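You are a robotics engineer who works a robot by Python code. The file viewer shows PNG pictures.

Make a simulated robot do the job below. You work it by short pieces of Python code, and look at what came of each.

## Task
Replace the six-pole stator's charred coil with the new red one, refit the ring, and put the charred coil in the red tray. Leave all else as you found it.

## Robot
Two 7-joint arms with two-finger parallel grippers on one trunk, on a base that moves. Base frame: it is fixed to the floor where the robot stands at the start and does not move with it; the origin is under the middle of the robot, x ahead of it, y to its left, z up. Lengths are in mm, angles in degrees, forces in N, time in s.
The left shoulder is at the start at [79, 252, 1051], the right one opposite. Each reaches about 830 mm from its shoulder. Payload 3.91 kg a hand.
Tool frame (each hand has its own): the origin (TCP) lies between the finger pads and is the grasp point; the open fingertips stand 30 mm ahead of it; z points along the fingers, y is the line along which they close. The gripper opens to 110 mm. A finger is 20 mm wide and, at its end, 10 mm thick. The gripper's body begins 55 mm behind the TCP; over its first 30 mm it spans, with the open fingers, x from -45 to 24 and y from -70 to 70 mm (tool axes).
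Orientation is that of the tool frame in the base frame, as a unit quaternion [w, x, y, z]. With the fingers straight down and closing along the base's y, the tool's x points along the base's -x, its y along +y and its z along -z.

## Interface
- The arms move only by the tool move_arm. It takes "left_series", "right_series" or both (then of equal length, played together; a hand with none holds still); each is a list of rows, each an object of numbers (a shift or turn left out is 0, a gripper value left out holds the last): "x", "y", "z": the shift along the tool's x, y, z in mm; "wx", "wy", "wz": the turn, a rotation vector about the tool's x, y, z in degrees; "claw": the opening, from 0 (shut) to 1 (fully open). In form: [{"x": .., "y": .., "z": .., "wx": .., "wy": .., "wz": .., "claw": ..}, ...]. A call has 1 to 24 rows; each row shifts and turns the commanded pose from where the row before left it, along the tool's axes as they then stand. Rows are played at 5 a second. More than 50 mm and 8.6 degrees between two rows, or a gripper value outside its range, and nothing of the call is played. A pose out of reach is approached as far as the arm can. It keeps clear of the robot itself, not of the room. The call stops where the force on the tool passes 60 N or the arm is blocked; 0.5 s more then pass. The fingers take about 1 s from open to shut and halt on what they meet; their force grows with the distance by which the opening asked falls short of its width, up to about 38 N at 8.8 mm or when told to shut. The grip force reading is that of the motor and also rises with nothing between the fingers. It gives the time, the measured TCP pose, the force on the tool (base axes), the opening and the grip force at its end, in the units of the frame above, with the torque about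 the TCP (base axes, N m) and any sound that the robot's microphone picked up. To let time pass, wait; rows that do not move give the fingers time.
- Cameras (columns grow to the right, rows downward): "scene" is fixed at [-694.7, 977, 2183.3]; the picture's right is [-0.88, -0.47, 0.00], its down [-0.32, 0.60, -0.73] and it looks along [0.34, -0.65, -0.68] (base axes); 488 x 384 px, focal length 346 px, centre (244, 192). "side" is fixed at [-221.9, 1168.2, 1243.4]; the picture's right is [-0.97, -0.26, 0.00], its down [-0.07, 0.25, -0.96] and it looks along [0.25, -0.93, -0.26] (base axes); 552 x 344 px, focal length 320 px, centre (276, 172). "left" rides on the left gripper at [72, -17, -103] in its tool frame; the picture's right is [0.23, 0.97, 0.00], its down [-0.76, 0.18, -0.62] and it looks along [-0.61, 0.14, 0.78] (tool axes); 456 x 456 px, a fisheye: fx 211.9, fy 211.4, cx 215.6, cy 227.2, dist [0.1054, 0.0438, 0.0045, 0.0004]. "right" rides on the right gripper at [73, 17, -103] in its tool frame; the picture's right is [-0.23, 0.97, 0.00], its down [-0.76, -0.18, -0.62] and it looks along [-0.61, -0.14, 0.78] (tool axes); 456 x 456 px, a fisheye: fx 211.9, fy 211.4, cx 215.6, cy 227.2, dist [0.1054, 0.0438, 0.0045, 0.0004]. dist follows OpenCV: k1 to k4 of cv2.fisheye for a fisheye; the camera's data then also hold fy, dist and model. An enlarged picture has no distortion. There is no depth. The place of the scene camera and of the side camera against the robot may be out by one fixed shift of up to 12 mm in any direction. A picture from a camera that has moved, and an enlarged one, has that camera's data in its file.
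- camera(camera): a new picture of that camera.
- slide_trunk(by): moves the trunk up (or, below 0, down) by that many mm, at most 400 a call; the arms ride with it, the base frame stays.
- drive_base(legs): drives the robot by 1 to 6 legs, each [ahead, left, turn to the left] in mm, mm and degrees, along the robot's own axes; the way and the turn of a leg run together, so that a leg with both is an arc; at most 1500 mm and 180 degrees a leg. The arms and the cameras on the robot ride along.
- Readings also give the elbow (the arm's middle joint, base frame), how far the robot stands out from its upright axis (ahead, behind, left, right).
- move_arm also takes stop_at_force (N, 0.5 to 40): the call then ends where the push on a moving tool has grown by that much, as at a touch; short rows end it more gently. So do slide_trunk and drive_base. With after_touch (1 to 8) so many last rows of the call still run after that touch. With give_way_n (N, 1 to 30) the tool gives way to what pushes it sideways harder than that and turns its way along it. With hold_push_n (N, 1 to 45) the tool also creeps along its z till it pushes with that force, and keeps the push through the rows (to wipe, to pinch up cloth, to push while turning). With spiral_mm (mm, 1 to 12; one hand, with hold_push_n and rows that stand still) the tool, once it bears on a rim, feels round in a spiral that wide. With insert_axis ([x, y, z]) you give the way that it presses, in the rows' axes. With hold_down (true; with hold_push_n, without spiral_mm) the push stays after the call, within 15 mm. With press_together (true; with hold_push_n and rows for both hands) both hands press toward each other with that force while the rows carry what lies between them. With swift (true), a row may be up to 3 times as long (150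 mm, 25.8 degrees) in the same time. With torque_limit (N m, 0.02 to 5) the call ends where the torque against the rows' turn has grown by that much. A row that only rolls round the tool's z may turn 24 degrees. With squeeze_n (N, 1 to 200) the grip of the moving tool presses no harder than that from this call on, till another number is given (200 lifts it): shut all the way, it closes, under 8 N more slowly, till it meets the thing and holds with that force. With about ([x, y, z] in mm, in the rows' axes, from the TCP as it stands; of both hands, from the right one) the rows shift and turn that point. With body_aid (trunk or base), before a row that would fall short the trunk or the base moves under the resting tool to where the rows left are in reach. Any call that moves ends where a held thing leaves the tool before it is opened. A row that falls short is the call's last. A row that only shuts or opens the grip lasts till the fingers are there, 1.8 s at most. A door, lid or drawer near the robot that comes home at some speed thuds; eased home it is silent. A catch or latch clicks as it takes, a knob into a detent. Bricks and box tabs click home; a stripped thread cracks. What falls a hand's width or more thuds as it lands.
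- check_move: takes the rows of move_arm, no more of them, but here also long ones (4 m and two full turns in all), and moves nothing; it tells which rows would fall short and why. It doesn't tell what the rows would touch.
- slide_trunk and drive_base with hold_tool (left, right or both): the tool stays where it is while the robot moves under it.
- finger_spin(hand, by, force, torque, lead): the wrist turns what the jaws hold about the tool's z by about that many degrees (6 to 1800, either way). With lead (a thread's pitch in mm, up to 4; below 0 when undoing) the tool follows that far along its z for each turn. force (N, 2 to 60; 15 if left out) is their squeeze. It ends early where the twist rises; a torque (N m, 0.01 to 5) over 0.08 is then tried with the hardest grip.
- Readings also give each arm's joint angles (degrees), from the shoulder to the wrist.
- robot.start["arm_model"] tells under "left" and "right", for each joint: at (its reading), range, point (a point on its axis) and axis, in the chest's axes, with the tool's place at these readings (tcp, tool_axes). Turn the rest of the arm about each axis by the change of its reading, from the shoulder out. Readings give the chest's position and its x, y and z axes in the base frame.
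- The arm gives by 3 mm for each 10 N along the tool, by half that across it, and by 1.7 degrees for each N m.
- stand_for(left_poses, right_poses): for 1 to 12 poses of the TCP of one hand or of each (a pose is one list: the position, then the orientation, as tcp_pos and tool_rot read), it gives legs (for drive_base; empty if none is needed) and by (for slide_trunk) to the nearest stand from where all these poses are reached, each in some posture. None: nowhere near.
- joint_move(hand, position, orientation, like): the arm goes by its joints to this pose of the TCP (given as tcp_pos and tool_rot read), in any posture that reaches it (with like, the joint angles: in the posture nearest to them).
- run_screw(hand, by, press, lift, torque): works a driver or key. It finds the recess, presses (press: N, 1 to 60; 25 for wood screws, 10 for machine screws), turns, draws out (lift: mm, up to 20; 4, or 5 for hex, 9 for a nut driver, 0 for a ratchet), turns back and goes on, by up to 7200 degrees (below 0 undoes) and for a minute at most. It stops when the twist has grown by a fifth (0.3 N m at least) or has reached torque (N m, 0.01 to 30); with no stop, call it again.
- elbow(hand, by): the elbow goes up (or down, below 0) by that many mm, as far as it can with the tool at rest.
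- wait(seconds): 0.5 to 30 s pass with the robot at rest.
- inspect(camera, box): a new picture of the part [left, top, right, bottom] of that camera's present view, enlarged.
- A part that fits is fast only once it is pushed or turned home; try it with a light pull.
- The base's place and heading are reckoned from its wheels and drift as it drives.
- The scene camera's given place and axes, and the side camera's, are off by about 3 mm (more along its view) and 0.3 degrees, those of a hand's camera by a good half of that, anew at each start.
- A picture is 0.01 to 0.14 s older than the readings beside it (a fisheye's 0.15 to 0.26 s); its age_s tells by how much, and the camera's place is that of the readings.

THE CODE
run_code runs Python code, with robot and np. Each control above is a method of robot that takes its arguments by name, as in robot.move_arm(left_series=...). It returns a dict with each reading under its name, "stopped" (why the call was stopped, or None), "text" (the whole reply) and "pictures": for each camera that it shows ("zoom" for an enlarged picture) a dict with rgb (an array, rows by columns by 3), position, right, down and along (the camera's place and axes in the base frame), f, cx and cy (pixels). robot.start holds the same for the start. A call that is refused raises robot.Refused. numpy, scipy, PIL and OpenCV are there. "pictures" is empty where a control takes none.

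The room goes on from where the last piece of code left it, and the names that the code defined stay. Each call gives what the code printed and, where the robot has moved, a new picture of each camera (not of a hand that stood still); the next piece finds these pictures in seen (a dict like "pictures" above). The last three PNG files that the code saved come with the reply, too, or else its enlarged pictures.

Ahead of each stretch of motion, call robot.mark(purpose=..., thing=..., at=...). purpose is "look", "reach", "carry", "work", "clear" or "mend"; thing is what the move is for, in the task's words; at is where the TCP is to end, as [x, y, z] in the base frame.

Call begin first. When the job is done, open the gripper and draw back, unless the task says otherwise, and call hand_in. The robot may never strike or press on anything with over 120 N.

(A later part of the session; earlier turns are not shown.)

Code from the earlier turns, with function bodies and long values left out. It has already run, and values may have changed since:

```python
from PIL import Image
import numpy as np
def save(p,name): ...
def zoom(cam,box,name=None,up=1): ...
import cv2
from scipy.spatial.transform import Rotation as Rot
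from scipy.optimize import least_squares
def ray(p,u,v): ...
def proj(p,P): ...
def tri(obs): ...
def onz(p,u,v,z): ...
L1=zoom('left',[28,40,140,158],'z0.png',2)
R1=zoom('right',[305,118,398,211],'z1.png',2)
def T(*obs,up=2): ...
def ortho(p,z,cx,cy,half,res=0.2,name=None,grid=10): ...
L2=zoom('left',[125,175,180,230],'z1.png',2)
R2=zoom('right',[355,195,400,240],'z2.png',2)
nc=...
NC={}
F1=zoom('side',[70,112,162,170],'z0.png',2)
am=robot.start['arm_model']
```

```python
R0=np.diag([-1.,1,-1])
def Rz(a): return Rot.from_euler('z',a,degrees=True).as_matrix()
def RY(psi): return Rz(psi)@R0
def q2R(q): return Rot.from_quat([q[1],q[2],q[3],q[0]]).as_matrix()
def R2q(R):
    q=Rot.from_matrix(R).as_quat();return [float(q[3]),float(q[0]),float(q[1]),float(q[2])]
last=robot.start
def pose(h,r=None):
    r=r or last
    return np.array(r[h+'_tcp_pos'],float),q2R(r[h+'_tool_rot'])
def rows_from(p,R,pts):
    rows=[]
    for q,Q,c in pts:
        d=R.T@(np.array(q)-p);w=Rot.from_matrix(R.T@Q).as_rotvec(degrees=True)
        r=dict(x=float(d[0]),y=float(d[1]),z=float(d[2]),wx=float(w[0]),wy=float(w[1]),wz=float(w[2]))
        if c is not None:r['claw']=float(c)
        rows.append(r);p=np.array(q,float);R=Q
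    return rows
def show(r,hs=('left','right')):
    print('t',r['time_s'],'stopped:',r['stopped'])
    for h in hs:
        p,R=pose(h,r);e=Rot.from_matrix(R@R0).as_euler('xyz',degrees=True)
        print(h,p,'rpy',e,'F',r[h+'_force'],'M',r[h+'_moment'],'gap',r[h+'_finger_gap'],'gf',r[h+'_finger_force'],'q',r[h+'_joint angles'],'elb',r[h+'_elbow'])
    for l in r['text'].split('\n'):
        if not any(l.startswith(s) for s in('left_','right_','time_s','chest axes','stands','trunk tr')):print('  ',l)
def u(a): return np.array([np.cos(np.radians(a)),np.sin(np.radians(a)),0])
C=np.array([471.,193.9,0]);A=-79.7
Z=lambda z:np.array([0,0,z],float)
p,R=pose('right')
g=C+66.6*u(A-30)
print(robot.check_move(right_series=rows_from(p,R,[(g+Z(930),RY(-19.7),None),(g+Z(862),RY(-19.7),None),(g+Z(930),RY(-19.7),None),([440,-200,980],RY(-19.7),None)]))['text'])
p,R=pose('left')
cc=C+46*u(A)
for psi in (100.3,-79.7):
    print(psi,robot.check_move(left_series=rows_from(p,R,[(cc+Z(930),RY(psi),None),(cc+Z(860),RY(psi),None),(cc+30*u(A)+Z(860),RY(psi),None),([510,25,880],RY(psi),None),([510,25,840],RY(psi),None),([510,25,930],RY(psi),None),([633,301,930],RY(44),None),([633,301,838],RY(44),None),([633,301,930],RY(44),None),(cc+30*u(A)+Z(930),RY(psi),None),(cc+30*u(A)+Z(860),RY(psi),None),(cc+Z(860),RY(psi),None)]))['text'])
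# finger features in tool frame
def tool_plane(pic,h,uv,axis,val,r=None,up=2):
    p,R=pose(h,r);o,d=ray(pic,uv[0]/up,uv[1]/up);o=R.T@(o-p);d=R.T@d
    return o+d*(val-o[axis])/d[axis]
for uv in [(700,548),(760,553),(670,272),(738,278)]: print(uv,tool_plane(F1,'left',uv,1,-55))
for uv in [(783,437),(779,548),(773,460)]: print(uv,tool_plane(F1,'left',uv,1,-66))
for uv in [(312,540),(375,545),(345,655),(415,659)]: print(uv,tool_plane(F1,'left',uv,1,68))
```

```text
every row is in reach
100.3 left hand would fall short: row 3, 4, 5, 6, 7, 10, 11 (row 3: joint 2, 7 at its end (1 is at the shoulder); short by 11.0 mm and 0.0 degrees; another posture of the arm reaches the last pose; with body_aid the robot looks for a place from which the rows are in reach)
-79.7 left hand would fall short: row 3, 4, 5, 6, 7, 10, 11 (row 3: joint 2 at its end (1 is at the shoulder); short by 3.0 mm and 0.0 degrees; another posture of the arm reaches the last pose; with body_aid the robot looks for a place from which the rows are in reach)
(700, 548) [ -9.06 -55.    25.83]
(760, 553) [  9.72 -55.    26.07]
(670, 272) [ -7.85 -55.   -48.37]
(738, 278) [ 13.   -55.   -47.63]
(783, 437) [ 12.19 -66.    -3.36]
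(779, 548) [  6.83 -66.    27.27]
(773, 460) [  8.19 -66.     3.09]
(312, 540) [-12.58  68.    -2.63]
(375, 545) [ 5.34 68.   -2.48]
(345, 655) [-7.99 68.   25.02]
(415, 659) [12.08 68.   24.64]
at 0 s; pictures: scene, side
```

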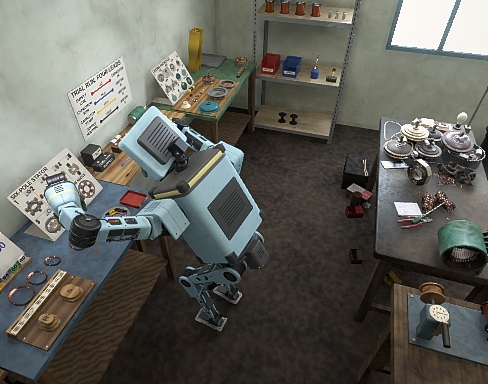

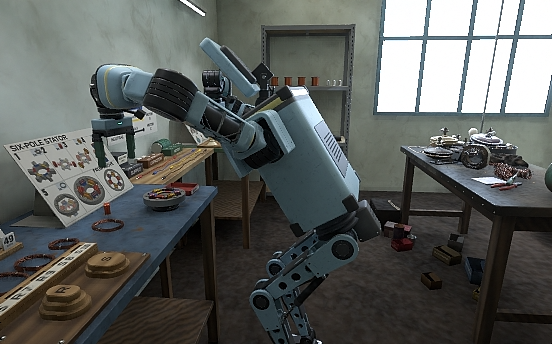

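```python
def fk(h,q,r=None):
    r=r or last
    m=am[h];Rr=np.eye(3);t=np.zeros(3);pts=[]
    for i in range(7):
        a=np.array(m['axis'][i]);a=a/np.linalg.norm(a);pt=np.array(m['point'][i])
        pts.append(Rr@pt+t)
        Ri=Rot.from_rotvec(a*np.radians(q[i]-m['at'][i])).as_matrix()
        t=t+Rr@(pt-Ri@pt);Rr=Rr@Ri
    Ch=np.array(r['chest axes']).T;cp=np.array(r['chest position'])
    return Ch@(Rr@np.array(m['tcp'])+t)+cp, Ch@Rr@np.array(m['tool_axes']).T, [Ch@x+cp for x in pts]
print(fk('left',am['left']['at'])[:2])
def ik(h,P,R,q0,w=0.02):
    rg=np.array(am[h]['range'])
    def f(q):
        p,Q,_=fk(h,q)
        return np.r_[p-P,5*Rot.from_matrix(R.T@Q).as_rotvec(degrees=True),w*(q-q0)]
    s=least_squares(f,np.clip(q0,rg[:,0]+1,rg[:,1]-1),bounds=(rg[:,0],rg[:,1]))
    return s.x,np.linalg.norm(s.fun[:6])
qs=np.array(am['left']['at'])
for q0 in ([110,25,-60,80,70,-100,-20],[110,25,60,80,70,100,-20],[110,25,62,80,68,-100,-20],[90,25,-60,80,68,100,-20],[110,25,140,80,68,-100,-20]):
    q,e=ik('left',cc+Z(980),RY(-79.7),np.array(q0,float));print(q,e,fk('left',q)[2][3])
sp=robot.start['pictures']
print(tri([(sp['side'],3,145),(sp['scene'],7,198)]),tri([(sp['side'],67,227),(sp['scene'],53,241)]))
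```

```text
(array([ 479.42,  388.4 , 1045.5 ]), array([[-1., -0.,  0.],
       [-0.,  1.,  0.],
       [-0.,  0., -1.]]))
[ 117.69   32.3   -62.42  106.55   92.86 -115.     -5.89] 0.004901148669766457 [ 373.07  407.09 1038.88]
[170.   -23.   147.    85.26  45.81  81.68  69.01] 127.39327954792203 [ 308.82  136.66 1263.91]
[ 117.69   32.3   -62.42  106.55   92.86 -115.     -5.89] 0.01552547154963512 [ 373.07  407.1  1038.87]
[170.   -23.   147.    85.26  45.81  81.68  69.01] 127.3932795909764 [ 308.82  136.66 1263.91]
[170.   -23.   147.    85.27  45.82  81.67  69.01] 127.39328230219787 [ 308.82  136.66 1263.91]
(array([ 820.69,  468.3 , 1069.22]), [2.98, 2.98]) (array([673.33, 442.2 , 809.89]), [9.56, 9.56])
at 0 s; pictures: none, as the robot has not moved
```

```python
for q0 in ([140,30,-62,105,65,-110,-20],[160,35,-80,105,50,-100,-20],[165,45,-100,105,70,-100,-20]):
    q,e=ik('left',cc+Z(960),RY(-79.7),np.array(q0,float));print(q,e,fk('left',q)[2][3])
    for s in np.linspace(0,1,7):
        p_,R_,pts=fk('left',qs+(q-qs)*s);print('   ',p_,R_[:,2],pts[3])
```

```text
[ 117.78   33.84  -66.24  107.76   92.31 -111.19   -6.25] 0.002889564562443404 [ 369.13  414.29 1037.89]
    [ 479.42  388.4  1045.5 ] [ 0.  0. -1.] [ 199.01  516.1  1216.29]
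    [ 430.94  482.02 1025.23] [ 0.03 -0.09 -1.  ] [ 127.39  562.36 1164.55]
    [406.56 501.61 966.78] [ 0.02 -0.25 -0.97] [ 103.31  583.52 1082.18]
    [422.29 451.51 913.39] [-0.03 -0.38 -0.92] [ 135.65  577.18 1003.29]
    [457.18 354.92 897.87] [-0.1  -0.4  -0.91] [211.3  544.05 960.75]
    [480.16 244.08 920.65] [-0.13 -0.27 -0.95] [300.52 487.78 973.13]
    [479.23 148.64 960.  ] [-0.  0. -1.] [ 369.13  414.29 1037.89]
[130.74  36.8  -82.66 107.76  99.76 -99.47  -7.53] 0.0037343952896365337 [ 358.63  427.28 1094.51]
    [ 479.42  388.4  1045.5 ] [ 0.  0. -1.] [ 199.01  516.1  1216.29]
    [ 432.44  481.5  1025.98] [ 0.05 -0.11 -0.99] [ 123.84  561.77 1167.67]
    [412.72 495.75 967.47] [ 0.06 -0.29 -0.96] [ 100.46  583.27 1086.85]
    [433.82 436.33 917.89] [ 0.02 -0.44 -0.9 ] [ 137.31  578.19 1013.11]
    [467.63 332.17 908.44] [-0.07 -0.46 -0.88] [216.7  547.48 982.53]
    [482.85 223.98 930.76] [-0.12 -0.31 -0.94] [ 302.98  495.15 1012.31]
    [479.23 148.64 960.  ] [-0.  0. -1.] [ 358.63  427.28 1094.51]
[142.02  36.85 -96.72 107.76 105.97 -90.03  -9.69] 0.002705908540647018 [ 347.17  427.49 1141.68]
    [ 479.42  388.4  1045.5 ] [ 0.  0. -1.] [ 199.01  516.1  1216.29]
    [ 433.17  481.65 1025.2 ] [ 0.07 -0.13 -0.99] [ 120.3   562.14 1168.04]
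    [418.06 489.44 965.21] [ 0.09 -0.33 -0.94] [  98.67  583.48 1086.  ]
    [444.3  418.78 919.35] [ 0.05 -0.5  -0.87] [ 141.68  577.67 1015.76]
    [475.89 306.12 916.13] [-0.06 -0.52 -0.85] [225.57 546.19 996.85]
    [483.34 201.73 937.66] [-0.11 -0.35 -0.93] [ 307.64  493.88 1043.88]
    [479.23 148.64 960.  ] [-0.  0. -1.] [ 347.17  427.49 1141.68]
at 0 s; pictures: none, as the robot has not moved
```

```python
from scipy.spatial.transform import Slerp
from math import comb
def curve(h,ctrl,R1,claw=None,vmax=42,wmax=8,rspan=(0,1),cspan=(0,1),start=None,nmin=2,c0=None):
    p,R=start if start is not None else pose(h)
    P=np.array([p]+[np.array(c,float) for c in ctrl]);n=len(P)-1
    t=np.linspace(0,1,400);B=sum(comb(n,i)*(t**i*(1-t)**(n-i))[:,None]*P[i] for i in range(n+1))
    s=np.r_[0,np.cumsum(np.linalg.norm(np.diff(B,axis=0),axis=1))];L=max(s[-1],1e-9)
    sl=Slerp([0,1],Rot.from_matrix([R,R1]))
    if c0 is None:c0=min(1,last[h+'_finger_gap']/110)
    for N in range(nmin,25):
        x=np.arange(1,N+1)/N;e=0.35*x+0.65*(3*x**2-2*x**3)
        pts=[]
        for k in e:
            q=np.array([np.interp(k*L,s,B[:,j]) for j in range(3)])
            kr=np.clip((k-rspan[0])/(rspan[1]-rspan[0]),0,1);kc=np.clip((k-cspan[0])/(cspan[1]-cspan[0]),0,1)
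            pts.append((q,sl(kr).as_matrix(),None if claw is None else c0+(claw-c0)*kc))
        rows=rows_from(p,R,pts)
        if all(np.linalg.norm([r['x'],r['y'],r['z']])<=vmax and np.linalg.norm([r['wx'],r['wy'],r['wz']])<=wmax for r in rows):return rows
    raise Exception('too long')
def mv(**k):
    global last
    last=robot.move_arm(**k);show(last,[h for h in('left','right') if h+'_series' in k]);return last
g0=C+68.7*u(A-30)
robot.mark(purpose='reach',thing='ring',at=[float(g[0]),float(g[1]),863.])
rows=curve('right',[g0+Z(1030),g0+Z(900)],RY(-19.7),claw=21/110,rspan=(0,.8),cspan=(0,.7))
print(len(rows),robot.check_move(right_series=rows)['text'])
mv(right_series=rows);print(g0)
```

```text
9 every row is in reach
t 2.2 stopped: None
right [447.3 128.5 901. ] rpy [ -0.19  -0.26 -19.34] F [-0.2, -0.2, 0.4] M [0.0, 0.0, 0.03] gap 21.5 gf 0.1 q [131.1, -8.1, -92.0, 79.3, -81.6, 88.6, -73.6] elb [400.7, -176.5, 1096.5]
   right joints allow a turn about the tool's z of: [200.0, -90.0]
   robot x, y, heading: [-5.5, 2.8, 0.1]
   chest position: [62.1, -0.1, 1060.9]
[447.84 129.22   0.  ]
at 2 s; pictures: scene, right, side
```

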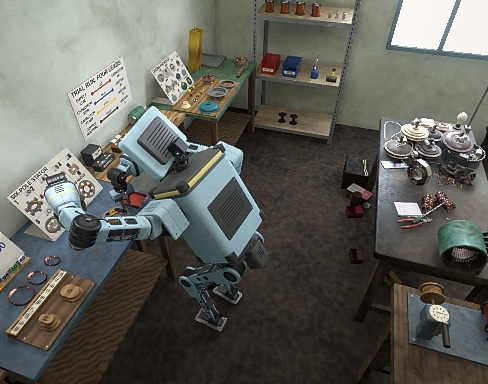

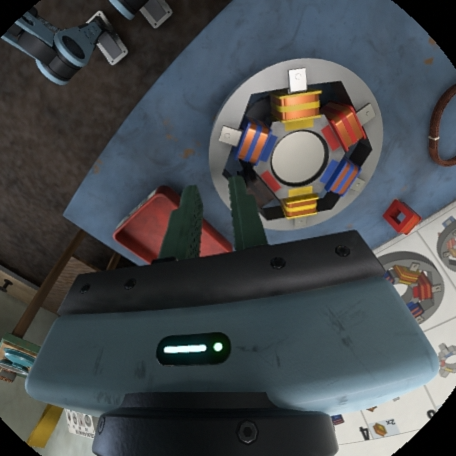

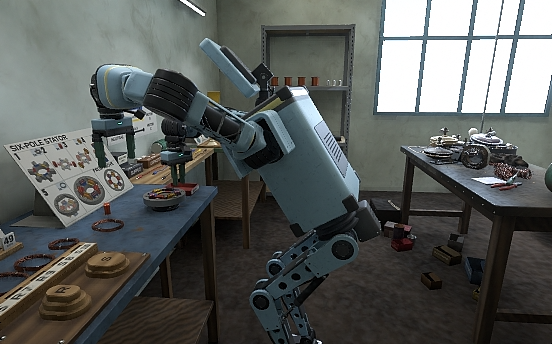

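```python
R4=zoom('right',[200,50,390,240],'z0.png',2)
R5=zoom('right',[175,125,285,235],'z1.png',2)
L3=zoom('left',[10,40,135,165],'z2.png',2)
r_hover=last
print(R4['position'],L3['position'],L3['along'],L1['position'],L1['along']); show(last)
```

```text
[ 384.   169.3 1003.8] [ 408.   370.7 1148.3] [ 0.61  0.14 -0.78] [ 408.   370.6 1148.3] [ 0.61  0.14 -0.78]
t 2.2 stopped: None
left [ 480.7  388.7 1043.8] rpy [0.11 0.   0.  ] F [0.2, -0.3, 0.7] M [0.0, 0.0, -0.01] gap 109.9 gf 0.0 q [2.9, 124.2, 41.0, 98.7, 119.6, -90.9, 29.3] elb [200.2, 514.3, 1217.3]
right [447.3 128.5 901. ] rpy [ -0.19  -0.26 -19.34] F [-0.2, -0.2, 0.4] M [0.0, 0.0, 0.03] gap 21.5 gf 0.1 q [131.1, -8.1, -92.0, 79.3, -81.6, 88.6, -73.6] elb [400.7, -176.5, 1096.5]
   right joints allow a turn about the tool's z of: [200.0, -90.0]
   robot x, y, heading: [-5.5, 2.8, 0.1]
   chest position: [62.1, -0.1, 1060.9]
at 2 s; pictures: z0.png, z1.png, z2.png
```

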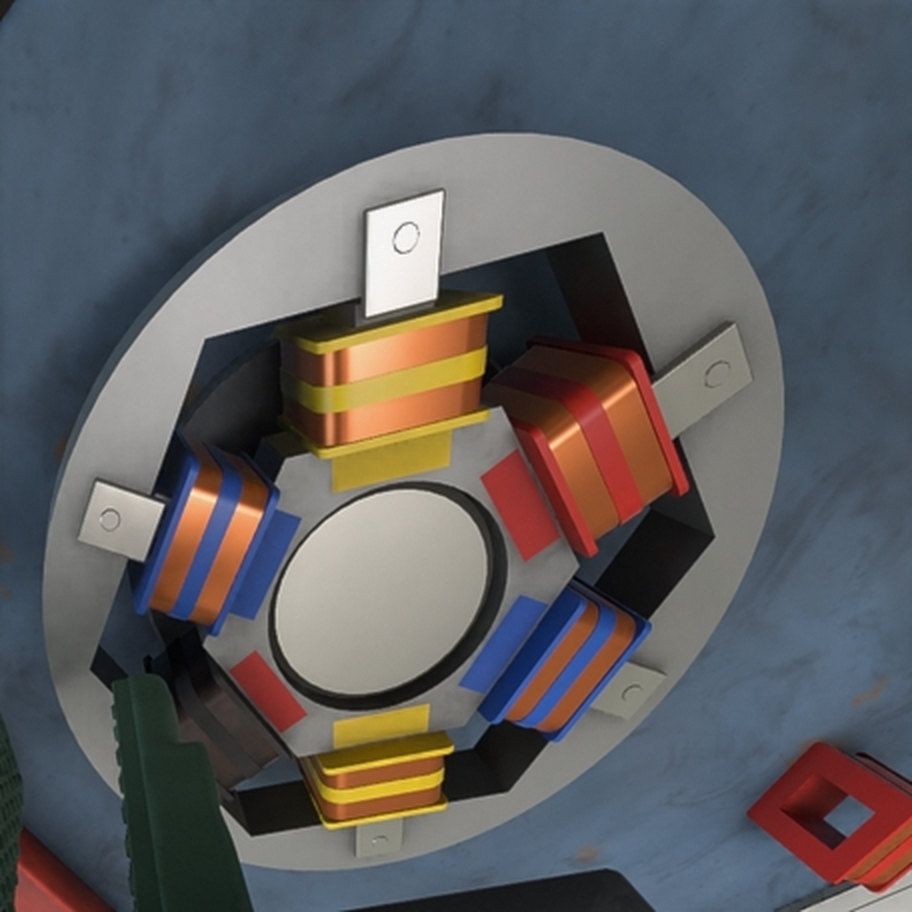

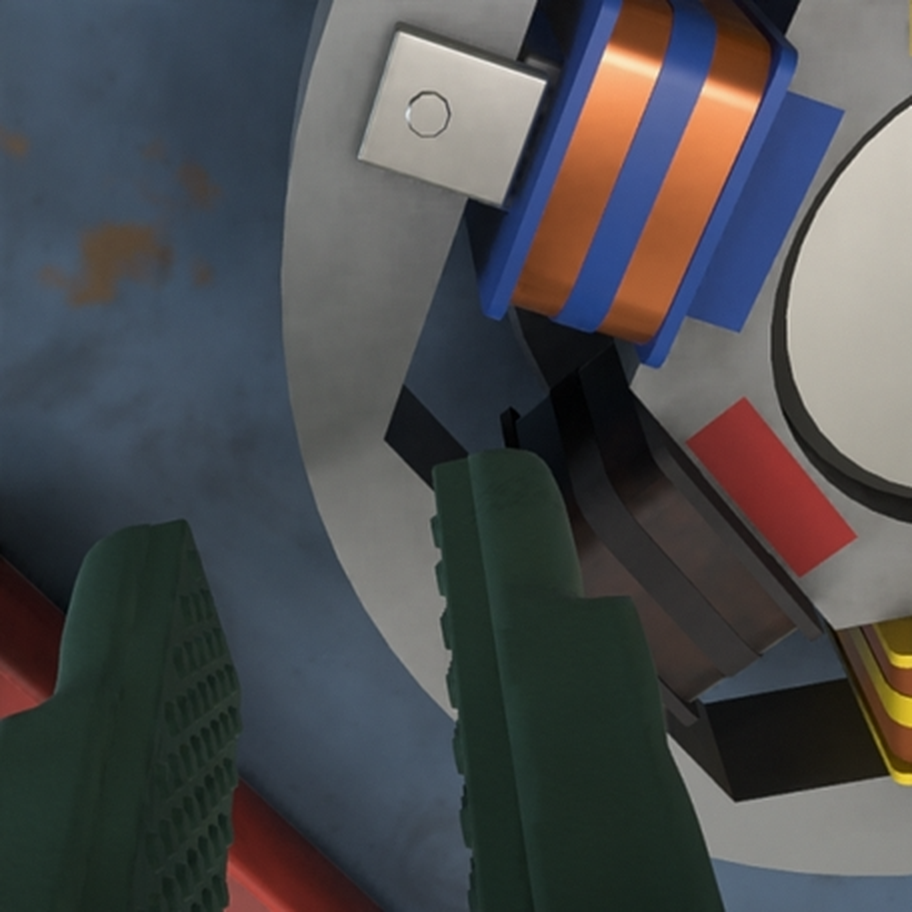

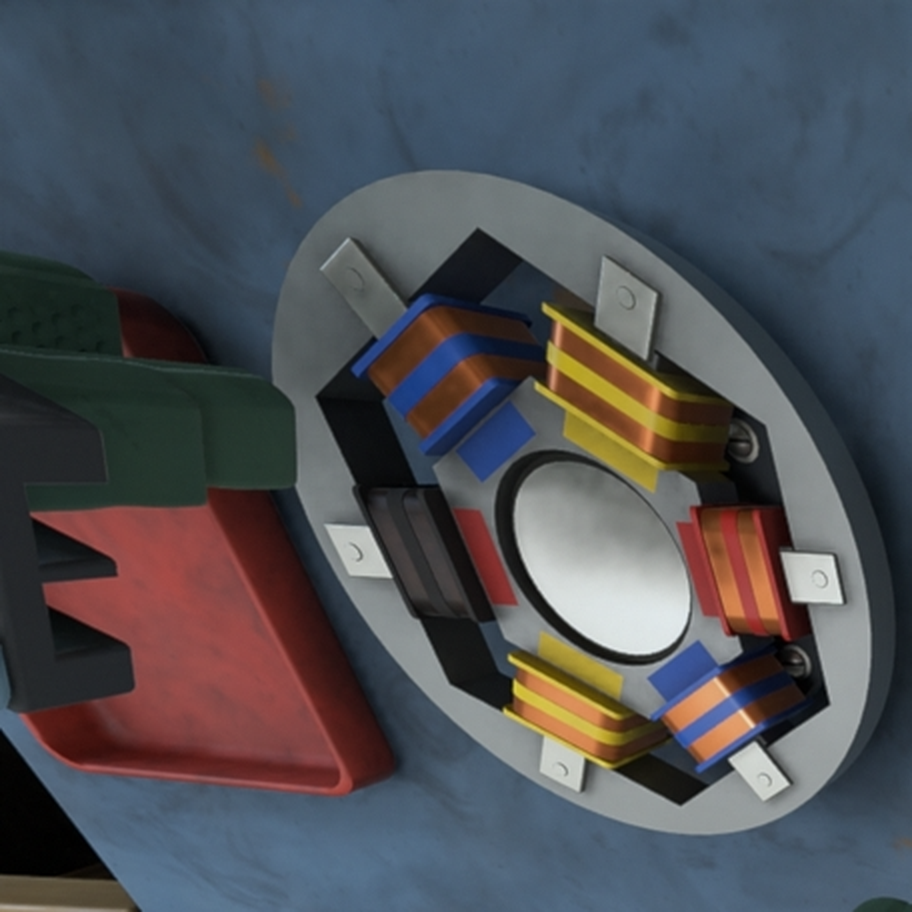

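```python
def corr(p,d):
    # d: shift in camera axes (mm), rot in camera axes (deg)
    M=np.array([p['right'],p['down'],p['along']]).T
    q=dict(p);q['position']=np.array(p['position'])+M@d[:3]
    M2=M@Rot.from_rotvec(d[3:6],degrees=True).as_matrix()
    q['right'],q['down'],q['along']=M2.T
    return q
# pole k: 0 charred,1 yellow far,2 blue far,3 red,4 yellow near,5 blue near ; corner k is between pole k and k+1
OB=[]
for k,uv in {5:(241,249),4:(547,270),3:(767,588),2:(706,815),1:(475,803),0:(241,559)}.items():OB.append(('l',L1,'riv',k,uv))
for k,uv in {4:(381,192),3:(706,414),2:(778,729),1:(611,845),0:(351,706),5:(198,383)}.items():OB.append(('l',L1,'hex',k,uv))
for k,uv in {5:(277,369),4:(607,240),3:(745,427),2:(566,684),0:(147,637)}.items():OB.append(('r',R1,'riv',k,uv))
for k,uv in {3:(719,290),2:(682,561),1:(418,756),5:(159,500)}.items():OB.append(('r',R1,'hex',k,uv))
for k,uv in {5:(110,519),4:(406,237),3:(718,373),2:(631,692),1:(379,840)}.items():OB.append(('r',R4,'riv',k,uv))
for k,uv in {4:(205,339),3:(604,232),2:(715,537),1:(509,792),0:(248,836),5:(90,668)}.items():OB.append(('r',R4,'hex',k,uv))
def mpt(x,t,k):
    c=x[:3]
    return c+x[5]*u(x[3]+60*k)+Z(x[6]) if t=='riv' else c+x[4]*u(x[3]+60*k+30)
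def res(x):
    r=[]
    for h,p,t,k,uv in OB:
        d=x[7:13] if h=='l' else x[13:19]
        r+=list((proj(corr(p,d),mpt(x,t,k))[0]*2-np.array(uv)-0.5)/1.0)
    return np.r_[r,x[7:10]/1.2,x[10:13]/.15,x[13:16]/1.2,x[16:19]/.15]
s=least_squares(res,np.r_[471,194,850.6,-79.7,65,62.7,3.3,np.zeros(12)])
print(s.x,np.sqrt(np.mean(s.fun**2)),np.sqrt(np.diag(np.linalg.inv(s.jac.T@s.jac))))
X1=s.x
for d in (np.zeros(6),X1[13:19]):
    for uv in [(433,465),(186,519),(535,453),(470,456),(110,530)]: print(uv,tool_plane(corr(R5,d),'right',uv,2,30),tool_plane(corr(R5,d),'right',uv,0,10))
for d in (np.zeros(6),X1[7:13]):
    for uv in [(295,405),(297,485),(200,407),(207,504)]: print(uv,tool_plane(corr(L3,d),'right',uv,1,20.5),tool_plane(corr(L3,d),'right',uv,1,25))
```

```text
[469.04 196.8  844.61 -79.48  65.34  63.29   3.41   3.33  -3.2    1.68
   0.09   0.21   0.15   1.57   1.03  -3.43   0.25  -0.36  -0.65] 1.3035687126396849 [0.74 0.71 1.03 0.09 0.14 0.13 0.14 0.9  0.86 0.9  0.11 0.09 0.1  0.8
 0.89 0.81 0.08 0.05 0.08]
(433, 465) [ 9.93 11.59 30.  ] [10.   11.59 29.86]
(186, 519) [  9.89 -11.02  30.  ] [ 10.   -10.98  29.78]
(535, 453) [ 9.   20.49 30.  ] [10.   20.44 27.9 ]
(470, 456) [10.02 14.9  30.  ] [10.   14.9  30.05]
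(110, 530) [ 10.42 -18.01  30.  ] [ 10.   -18.25  30.89]
(433, 465) [10.39 12.16 30.  ] [10.   12.12 30.83]
(186, 519) [ 10.12 -11.    30.  ] [ 10.   -11.06  30.25]
(535, 453) [ 9.52 21.26 30.  ] [10.   21.24 28.98]
(470, 456) [10.51 15.55 30.  ] [10.   15.52 31.1 ]
(110, 530) [ 10.58 -18.18  30.  ] [ 10.   -18.53  31.26]
(295, 405) [ 6.07 20.5  22.32] [ 8.62 25.   16.04]
(297, 485) [-11.27  20.5   22.12] [-8.32 25.   15.84]
(200, 407) [ 4.49 20.5  -1.22] [ 7.07 25.   -6.95]
(207, 504) [-14.93  20.5   -1.51] [-11.89  25.    -7.24]
(295, 405) [ 8.49 20.5  30.6 ] [11.03 25.   24.27]
(297, 485) [-9.12 20.5  30.46] [-6.18 25.   24.14]
(200, 407) [ 6.83 20.5   6.62] [ 9.4  25.    0.85]
(207, 504) [-12.87  20.5    6.4 ] [-9.84 25.    0.63]
at 2 s; pictures: none, as the robot has not moved
```

```python
def pnp(pic,obs,rh=65.0):
    def f(x):
        Rm=Rot.from_rotvec([x[4],x[5],0],degrees=True).as_matrix();r=[]
        for t,k,uv in obs:
            P=x[:3]+Rm@mpt(np.r_[0,0,0,x[3],rh,x[6],x[7]],t,k)
            r+=list(proj(pic,P)[0]*2-np.array(uv)-.5)
        return r
    s=least_squares(f,[471,194,850,-79.7,0,0,62.7,3.3]);return s.x,np.sqrt(np.mean(s.fun**2)),np.sqrt(np.diag(np.linalg.inv(s.jac.T@s.jac)))
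for rh in (65,65.8):
  for pic in (L1,R1,R4):
    print(rh,pic['position'],*pnp(pic,[(t,k,uv) for h,p,t,k,uv in OB if p is pic],rh))
for k in (5,4,3,2):
    o={id(p):(p,*uv) for h,p,t,kk,uv in OB if t=='riv' and kk==k}
    print(k,T(o[id(R1)],o[id(R4)]),T(o[id(L1)],o[id(R4)]))
for pic,r,h in ((R1,robot.start,'right'),(R4,last,'right'),(L1,robot.start,'left')):
    p,R=pose(h,r);print(R.T@(pic['position']-p),R.T@pic['along']*100,R.T@pic['right']*100,pic['f'],pic['cx'],pic['cy'])
```

```text
65 [ 408.   370.6 1148.3] [471.64 193.67 850.49 -79.55   0.05   0.    63.06   3.44] 0.5445632864730511 [0.1  0.28 0.45 0.07 0.18 0.18 0.12 0.23]
65 [ 291.4  -15.9 1174. ] [471.62 195.45 848.21 -79.72   0.14  -0.22  62.91   3.41] 0.43737738609833327 [0.37 0.46 0.69 0.08 0.18 0.17 0.15 0.23]
65 [ 384.   169.3 1003.8] [470.58 195.4  843.44 -79.74   0.38   0.23  62.98   3.01] 0.8176664612057569 [0.12 0.08 0.23 0.06 0.19 0.17 0.12 0.25]
65.8 [ 408.   370.6 1148.3] [472.42 191.49 846.83 -79.55   0.05   0.    63.84   3.48] 0.5445632864724893 [0.1  0.28 0.46 0.07 0.18 0.18 0.13 0.23]
65.8 [ 291.4  -15.9 1174. ] [473.83 198.05 844.2  -79.72   0.14  -0.22  63.69   3.46] 0.43737738609844395 [0.38 0.47 0.7  0.08 0.18 0.17 0.15 0.23]
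65.8 [ 384.   169.3 1003.8] [471.65 195.72 841.46 -79.74   0.38   0.23  63.76   3.04] 0.8176664612046396 [0.12 0.08 0.24 0.06 0.19 0.17 0.12 0.25]
5 (array([422.55, 154.87, 851.05]), [1.16, 1.16]) (array([421.81, 155.15, 856.02]), [1.65, 1.65])
4 (array([410.17, 213.73, 855.69]), [0.53, 0.53]) (array([411.18, 214.51, 853.27]), [1.07, 1.07])
3 (array([454.58, 250.28, 859.7 ]), [1.42, 1.42]) (array([459.08, 254.94, 850.84]), [1.73, 1.73])
2 (array([518.6 , 236.01, 849.46]), [2.28, 2.28]) (array([518.76, 234.19, 849.46]), [2.56, 2.56])
[  72.04   17.86 -102.76] [-60.69 -14.17  78.21] [-22.71  97.4    0.01] 713.6 -314.0 487.5
[  72.76   17.2  -103.19] [-60.5  -14.12  78.36] [-22.86  97.35  -0.1 ] 375.4 33.1 429.4
[  72.6   -17.79 -104.54] [-60.77  14.13  78.15] [22.84 97.36  0.15] 496.8 635.0 627.4
at 2 s; pictures: none, as the robot has not moved
```

```python
def wait(s=0.5,hs=('left','right')):
    global last
    last=robot.wait(seconds=s);show(last,hs);return last
wait()
R4=zoom('right',[200,50,390,240],'z0.png',2)
R5=zoom('right',[175,125,285,235],'z1.png',2)
L3=zoom('left',[10,40,135,165],'z2.png',2)
r_hover=last
```

```text
t 2.7 stopped: None
left [ 480.6  388.7 1043.8] rpy [0.11 0.   0.  ] F [0.5, -0.8, 0.3] M [-0.01, 0.0, 0.0] gap 109.9 gf 0.0 q [2.9, 124.2, 41.0, 98.7, 119.6, -90.9, 29.3] elb [200.2, 514.3, 1217.3]
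right [447.4 128.3 901.5] rpy [ -0.07  -0.25 -19.34] F [0.3, -0.5, -0.4] M [0.0, 0.0, 0.01] gap 21.5 gf 0.0 q [131.2, -8.0, -92.0, 79.4, -81.6, 88.6, -73.6] elb [398.6, -175.4, 1096.5]
   robot x, y, heading: [-5.5, 2.8, 0.1]
   chest position: [62.1, -0.2, 1060.9]
at 3 s; pictures: scene, side, z0.png, z1.png, z2.png
```

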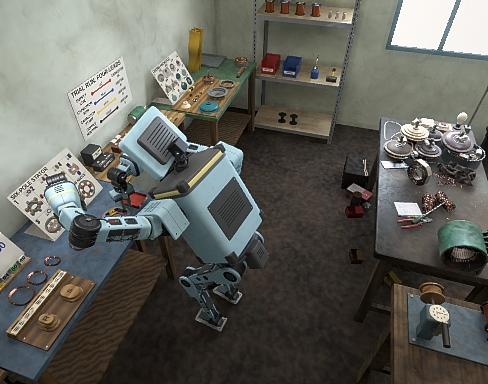

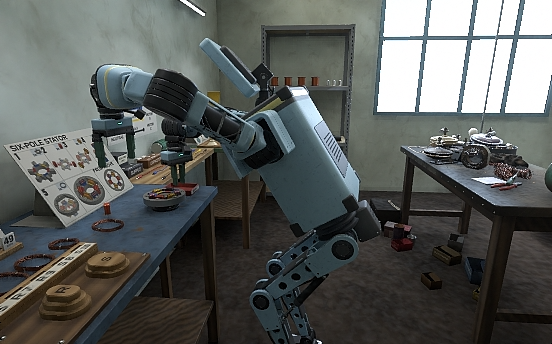

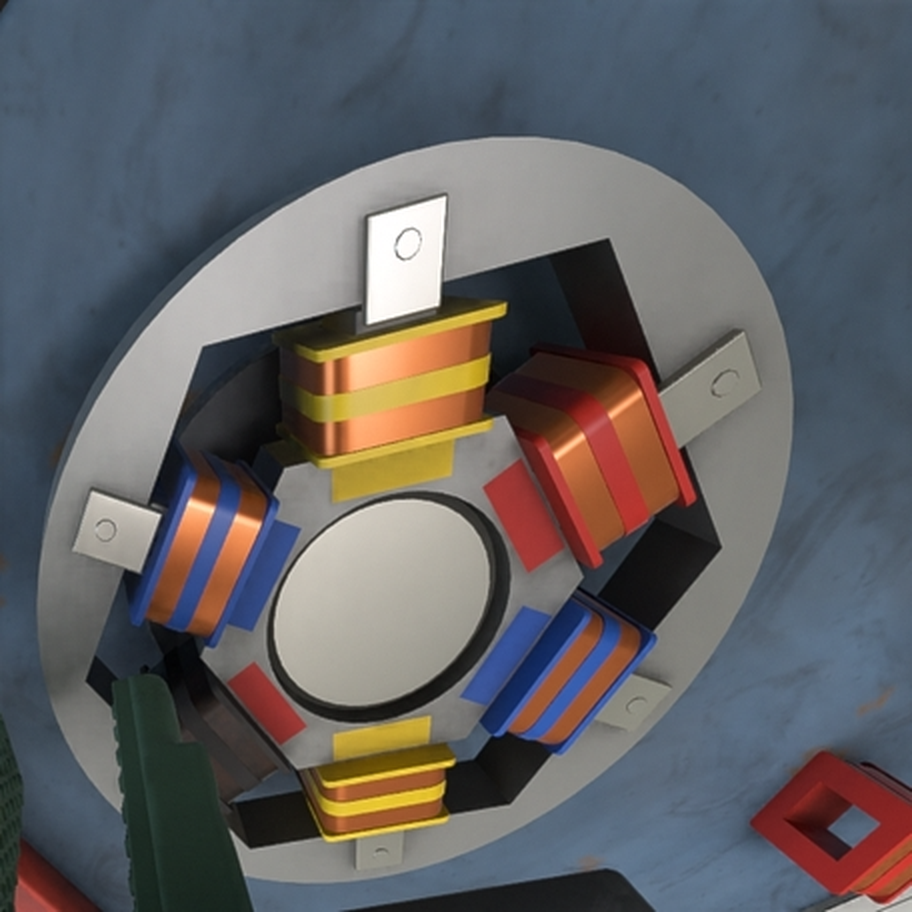

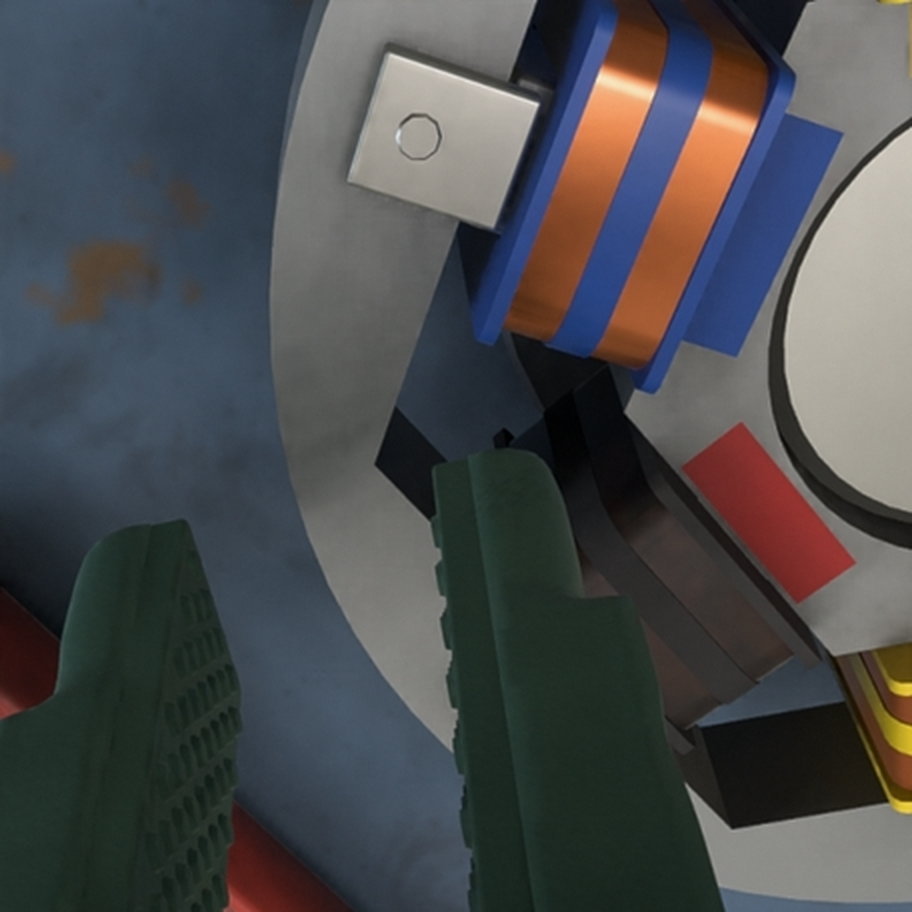

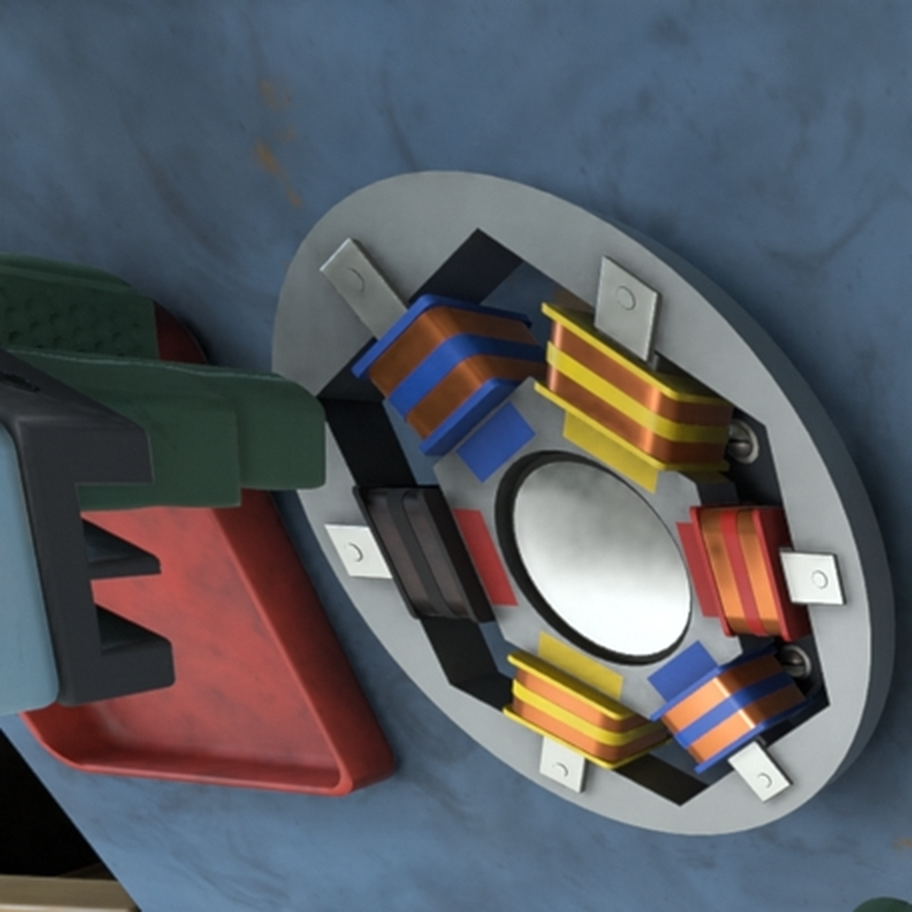

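```python
OB=[o for o in OB if o[1] is L1 or o[1] is R1]
for k,uv in {5:(105,530),4:(407,244),3:(725,383),2:(635,704),1:(380,853)}.items():OB.append(('r',R4,'riv',k,uv))
for k,uv in {4:(201,347),3:(609,238),2:(722,548),1:(511,804),0:(246,848),5:(85,680)}.items():OB.append(('r',R4,'hex',k,uv))
for rh in (64.7,65,65.3):
  for pic in (L1,R1,R4):
    print(rh,pic['position'],*pnp(pic,[(t,k,uv) for h,p,t,k,uv in OB if p is pic],rh)[:2])
s=least_squares(res,np.r_[471,194,850.6,-79.7,65,62.7,3.3,np.zeros(12)])
print(s.x,np.sqrt(np.mean(s.fun**2)));X1=s.x
p,R=pose('right');print(R.T@(R4['position']-p))
for d,zt in ((np.zeros(6),pnp(R4,[(t,k,uv) for h,p,t,k,uv in OB if p is R4],65.1)[0][2]),(X1[13:19],X1[2])):
    pic=corr(R5,d);print('zt',zt)
    for n,uv,z in [('corner',(374,464),zt),('blue outer',(482,346),zt+7.5),('blue inner',(654,395),zt+7.5),('outer rim',(310,545),zt),('rim2',(290,480),zt),('hexside',(440,275),zt)]:
        P=onz(pic,uv[0]/2,uv[1]/2,z);print(n,P,R.T@(P-p))
for d in (np.zeros(6),X1[7:13]):
    for uv in [(324,405),(326,485),(233,408),(241,503)]: print(uv,tool_plane(corr(L3,d),'right',uv,1,20.5),tool_plane(corr(L3,d),'right',uv,1,25))
```

```text
64.7 [ 408.   370.6 1148.3] [471.34 194.48 851.87 -79.55   0.05   0.    62.77   3.42] 0.5445632864744172
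64.7 [ 291.4  -15.9 1174. ] [470.78 194.47 849.72 -79.72   0.14  -0.22  62.62   3.4 ] 0.4373773860978362
64.7 [ 383.2  169.2 1003.9] [469.84 193.83 848.85 -79.55   0.33   0.03  62.55   3.15] 0.8020115535768516
65 [ 408.   370.6 1148.3] [471.64 193.67 850.49 -79.55   0.05   0.    63.06   3.44] 0.5445632864730511
65 [ 291.4  -15.9 1174. ] [471.62 195.45 848.21 -79.72   0.14  -0.22  62.91   3.41] 0.43737738609833327
65 [ 383.2  169.2 1003.9] [470.24 193.95 848.13 -79.55   0.33   0.03  62.85   3.17] 0.8020115535761562
65.3 [ 408.   370.6 1148.3] [471.93 192.85 849.12 -79.55   0.05   0.    63.35   3.45] 0.5445632864730489
65.3 [ 291.4  -15.9 1174. ] [472.45 196.42 846.71 -79.72   0.14  -0.22  63.2    3.43] 0.4373773860981771
65.3 [ 383.2  169.2 1003.9] [470.65 194.06 847.41 -79.55   0.33   0.03  63.14   3.18] 0.8020115535774509
[469.63 194.97 850.13 -79.54  64.68  62.62   3.35   0.39  -1.96   0.67
   0.07   0.04   0.06   1.4    0.69  -1.68   0.07  -0.14  -0.23] 0.7694831994221155
[  73.68   17.2  -102.74]
zt 847.8922399902989
corner [448.49 132.74 847.89] [ 0.67  4.62 53.6 ]
blue outer [440.59 149.27 855.39] [13.57 17.6  46.03]
blue inner [453.61 160.81 855.39] [ 5.11 32.8  46.04]
outer rim [452.79 122.08 847.89] [-6.92 -4.01 53.64]
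rim2 [445.34 124.42 847.89] [ 0.89 -4.27 53.61]
hexside [435.21 148.28 847.89] [18.34 14.88 53.51]
zt 850.1275027311676
corner [448.08 133.95 850.13] [ 1.45  5.63 51.36]
blue outer [440.19 150.44 857.63] [14.32 18.57 43.79]
blue inner [453.1  161.96 857.63] [ 5.95 33.71 43.8 ]
outer rim [452.39 123.34 850.13] [-6.13 -2.96 51.4 ]
rim2 [444.97 125.65 850.13] [ 1.63 -3.23 51.37]
hexside [434.83 149.41 850.13] [19.07 15.83 51.27]
(324, 405) [ 6.59 20.5  30.95] [ 9.12 25.   24.51]
(326, 485) [-11.29  20.5   31.1 ] [-8.34 25.   24.66]
(233, 408) [ 4.75 20.5   7.05] [ 7.33 25.    1.16]
(241, 503) [-14.89  20.5    7.45] [-11.85  25.     1.56]
(324, 405) [ 8.38 20.5  32.63] [10.91 25.   26.18]
(326, 485) [-9.47 20.5  32.8 ] [-6.53 25.   26.35]
(233, 408) [ 6.51 20.5   8.74] [ 9.08 25.    2.85]
(241, 503) [-13.09  20.5    9.17] [-10.07  25.     3.27]
at 3 s; pictures: none, as the robot has not moved
```

```python
p,R=pose('right')
tip=p+R@np.array([0.9,0.85,52.5]);tgt=np.array([tip[0],tip[1],861.8]);print(tgt)
Rg=RY(-19.55)
pts=[(np.r_[tgt[:2],z],Rg,None) for z in (893,883,873,866,861.8)]
mv(right_series=rows_from(p,R,pts),stop_at_force=6)
R6=zoom('right',[165,125,295,255],'z0.png',2)
L4=zoom('left',[15,55,95,135],'z1.png',2)
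```

```text
[447.02 129.26 861.8 ]
t 4.7 stopped: None
right [447.4 131.  860.5] rpy [  0.11   0.02 -19.81] F [0.3, 0.2, -0.5] M [-0.04, -0.03, 0.07] gap 21.5 gf 0.1 q [127.3, -8.1, -94.9, 79.6, -84.7, 85.1, -72.9] elb [402.1, -174.0, 1074.8]
   right joints allow a turn about the tool's z of: [240.0, -100.0]
   robot x, y, heading: [-5.5, 2.8, 0.1]
   chest position: [62.1, -0.2, 1060.9]
at 5 s; pictures: scene, right, side, z0.png, z1.png
```

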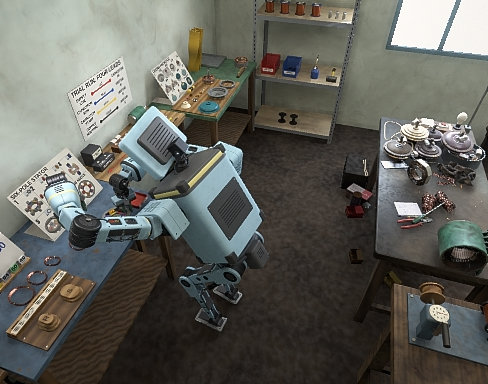

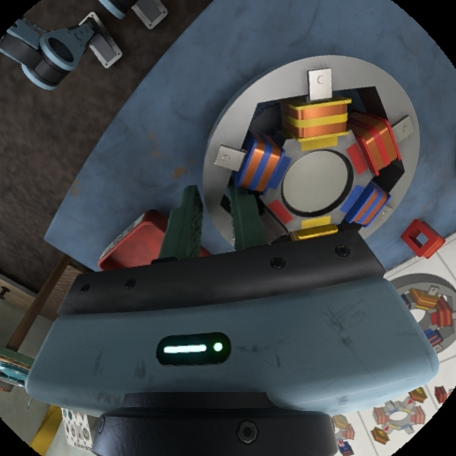

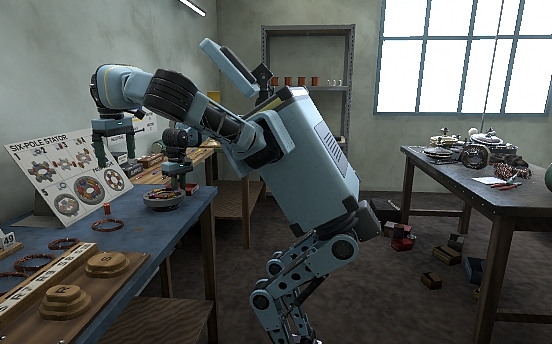

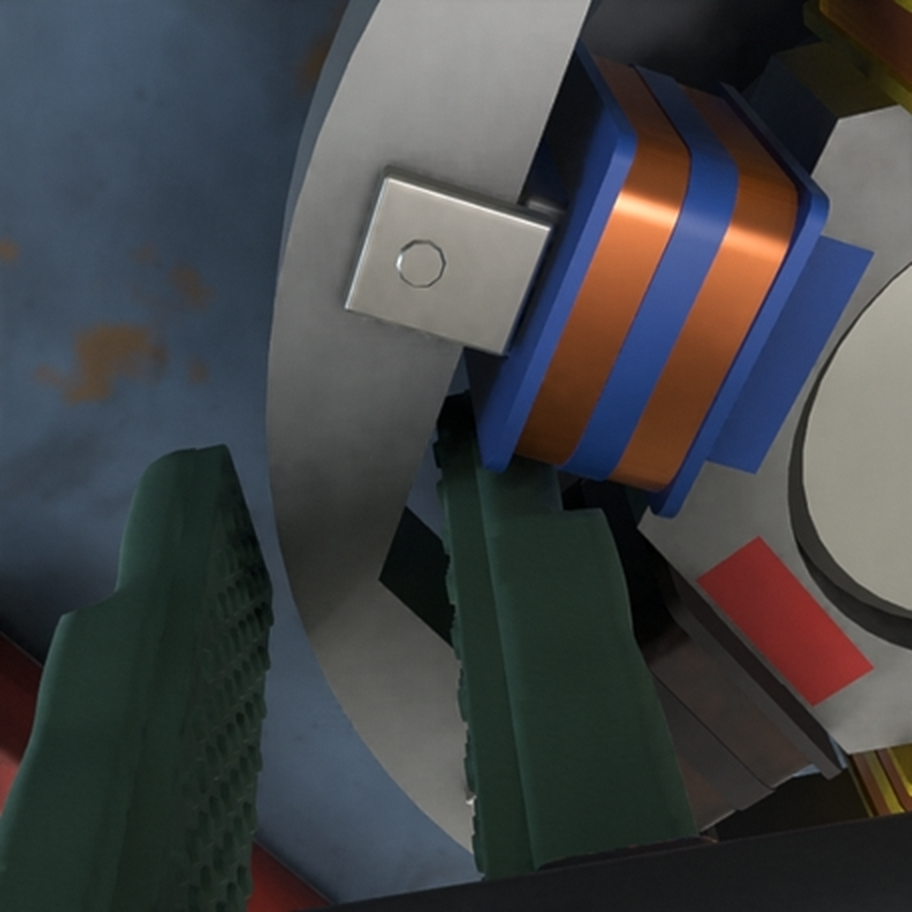

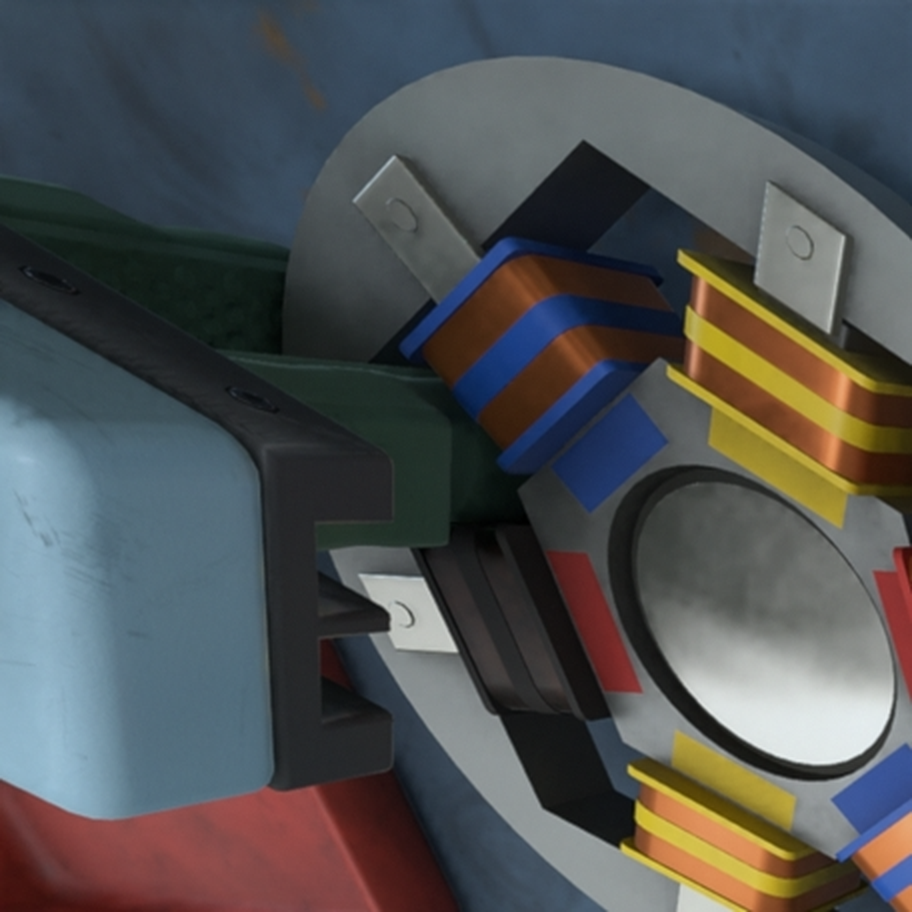

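```python
p,R=pose('right')
for z in (848,850):
  for n,uv in [('corner',(379,580)),('rim',(303,620))]:
    print(z,n,R.T@(onz(R6,uv[0]/2,uv[1]/2,z)-p))
mv(right_series=[dict(y=0.7,claw=0.0),dict(claw=0.0),dict(claw=0.0),dict(claw=0.0)])
r_grip=last
R7=zoom('right',[195,45,425,275],'z0.png',2)
R8=zoom('right',[165,125,295,255],'z1.png',2)
Sd2=zoom('side',[120,165,212,223],'z2.png',2)
```

```text
848 corner [ 0.52  2.54 12.51]
848 rim [-2.38 -5.96 12.49]
850 corner [ 1.77  2.77 10.51]
850 rim [-1.07 -5.57 10.49]
t 6.3 stopped: None
right [447.3 131.2 861. ] rpy [  0.09   0.13 -19.23] F [-2.5, 1.5, 0.6] M [-0.03, -0.03, 0.34] gap 14.0 gf 38.1 q [127.3, -8.4, -94.9, 79.2, -84.5, 85.3, -73.6] elb [402.7, -174.6, 1072.0]
   right joints allow a turn about the tool's z of: [240.0, -90.0]
   robot x, y, heading: [-5.5, 2.8, 0.1]
   chest position: [61.7, -0.1, 1060.9]
at 6 s; pictures: scene, right, side, z0.png, z1.png, z2.png
```

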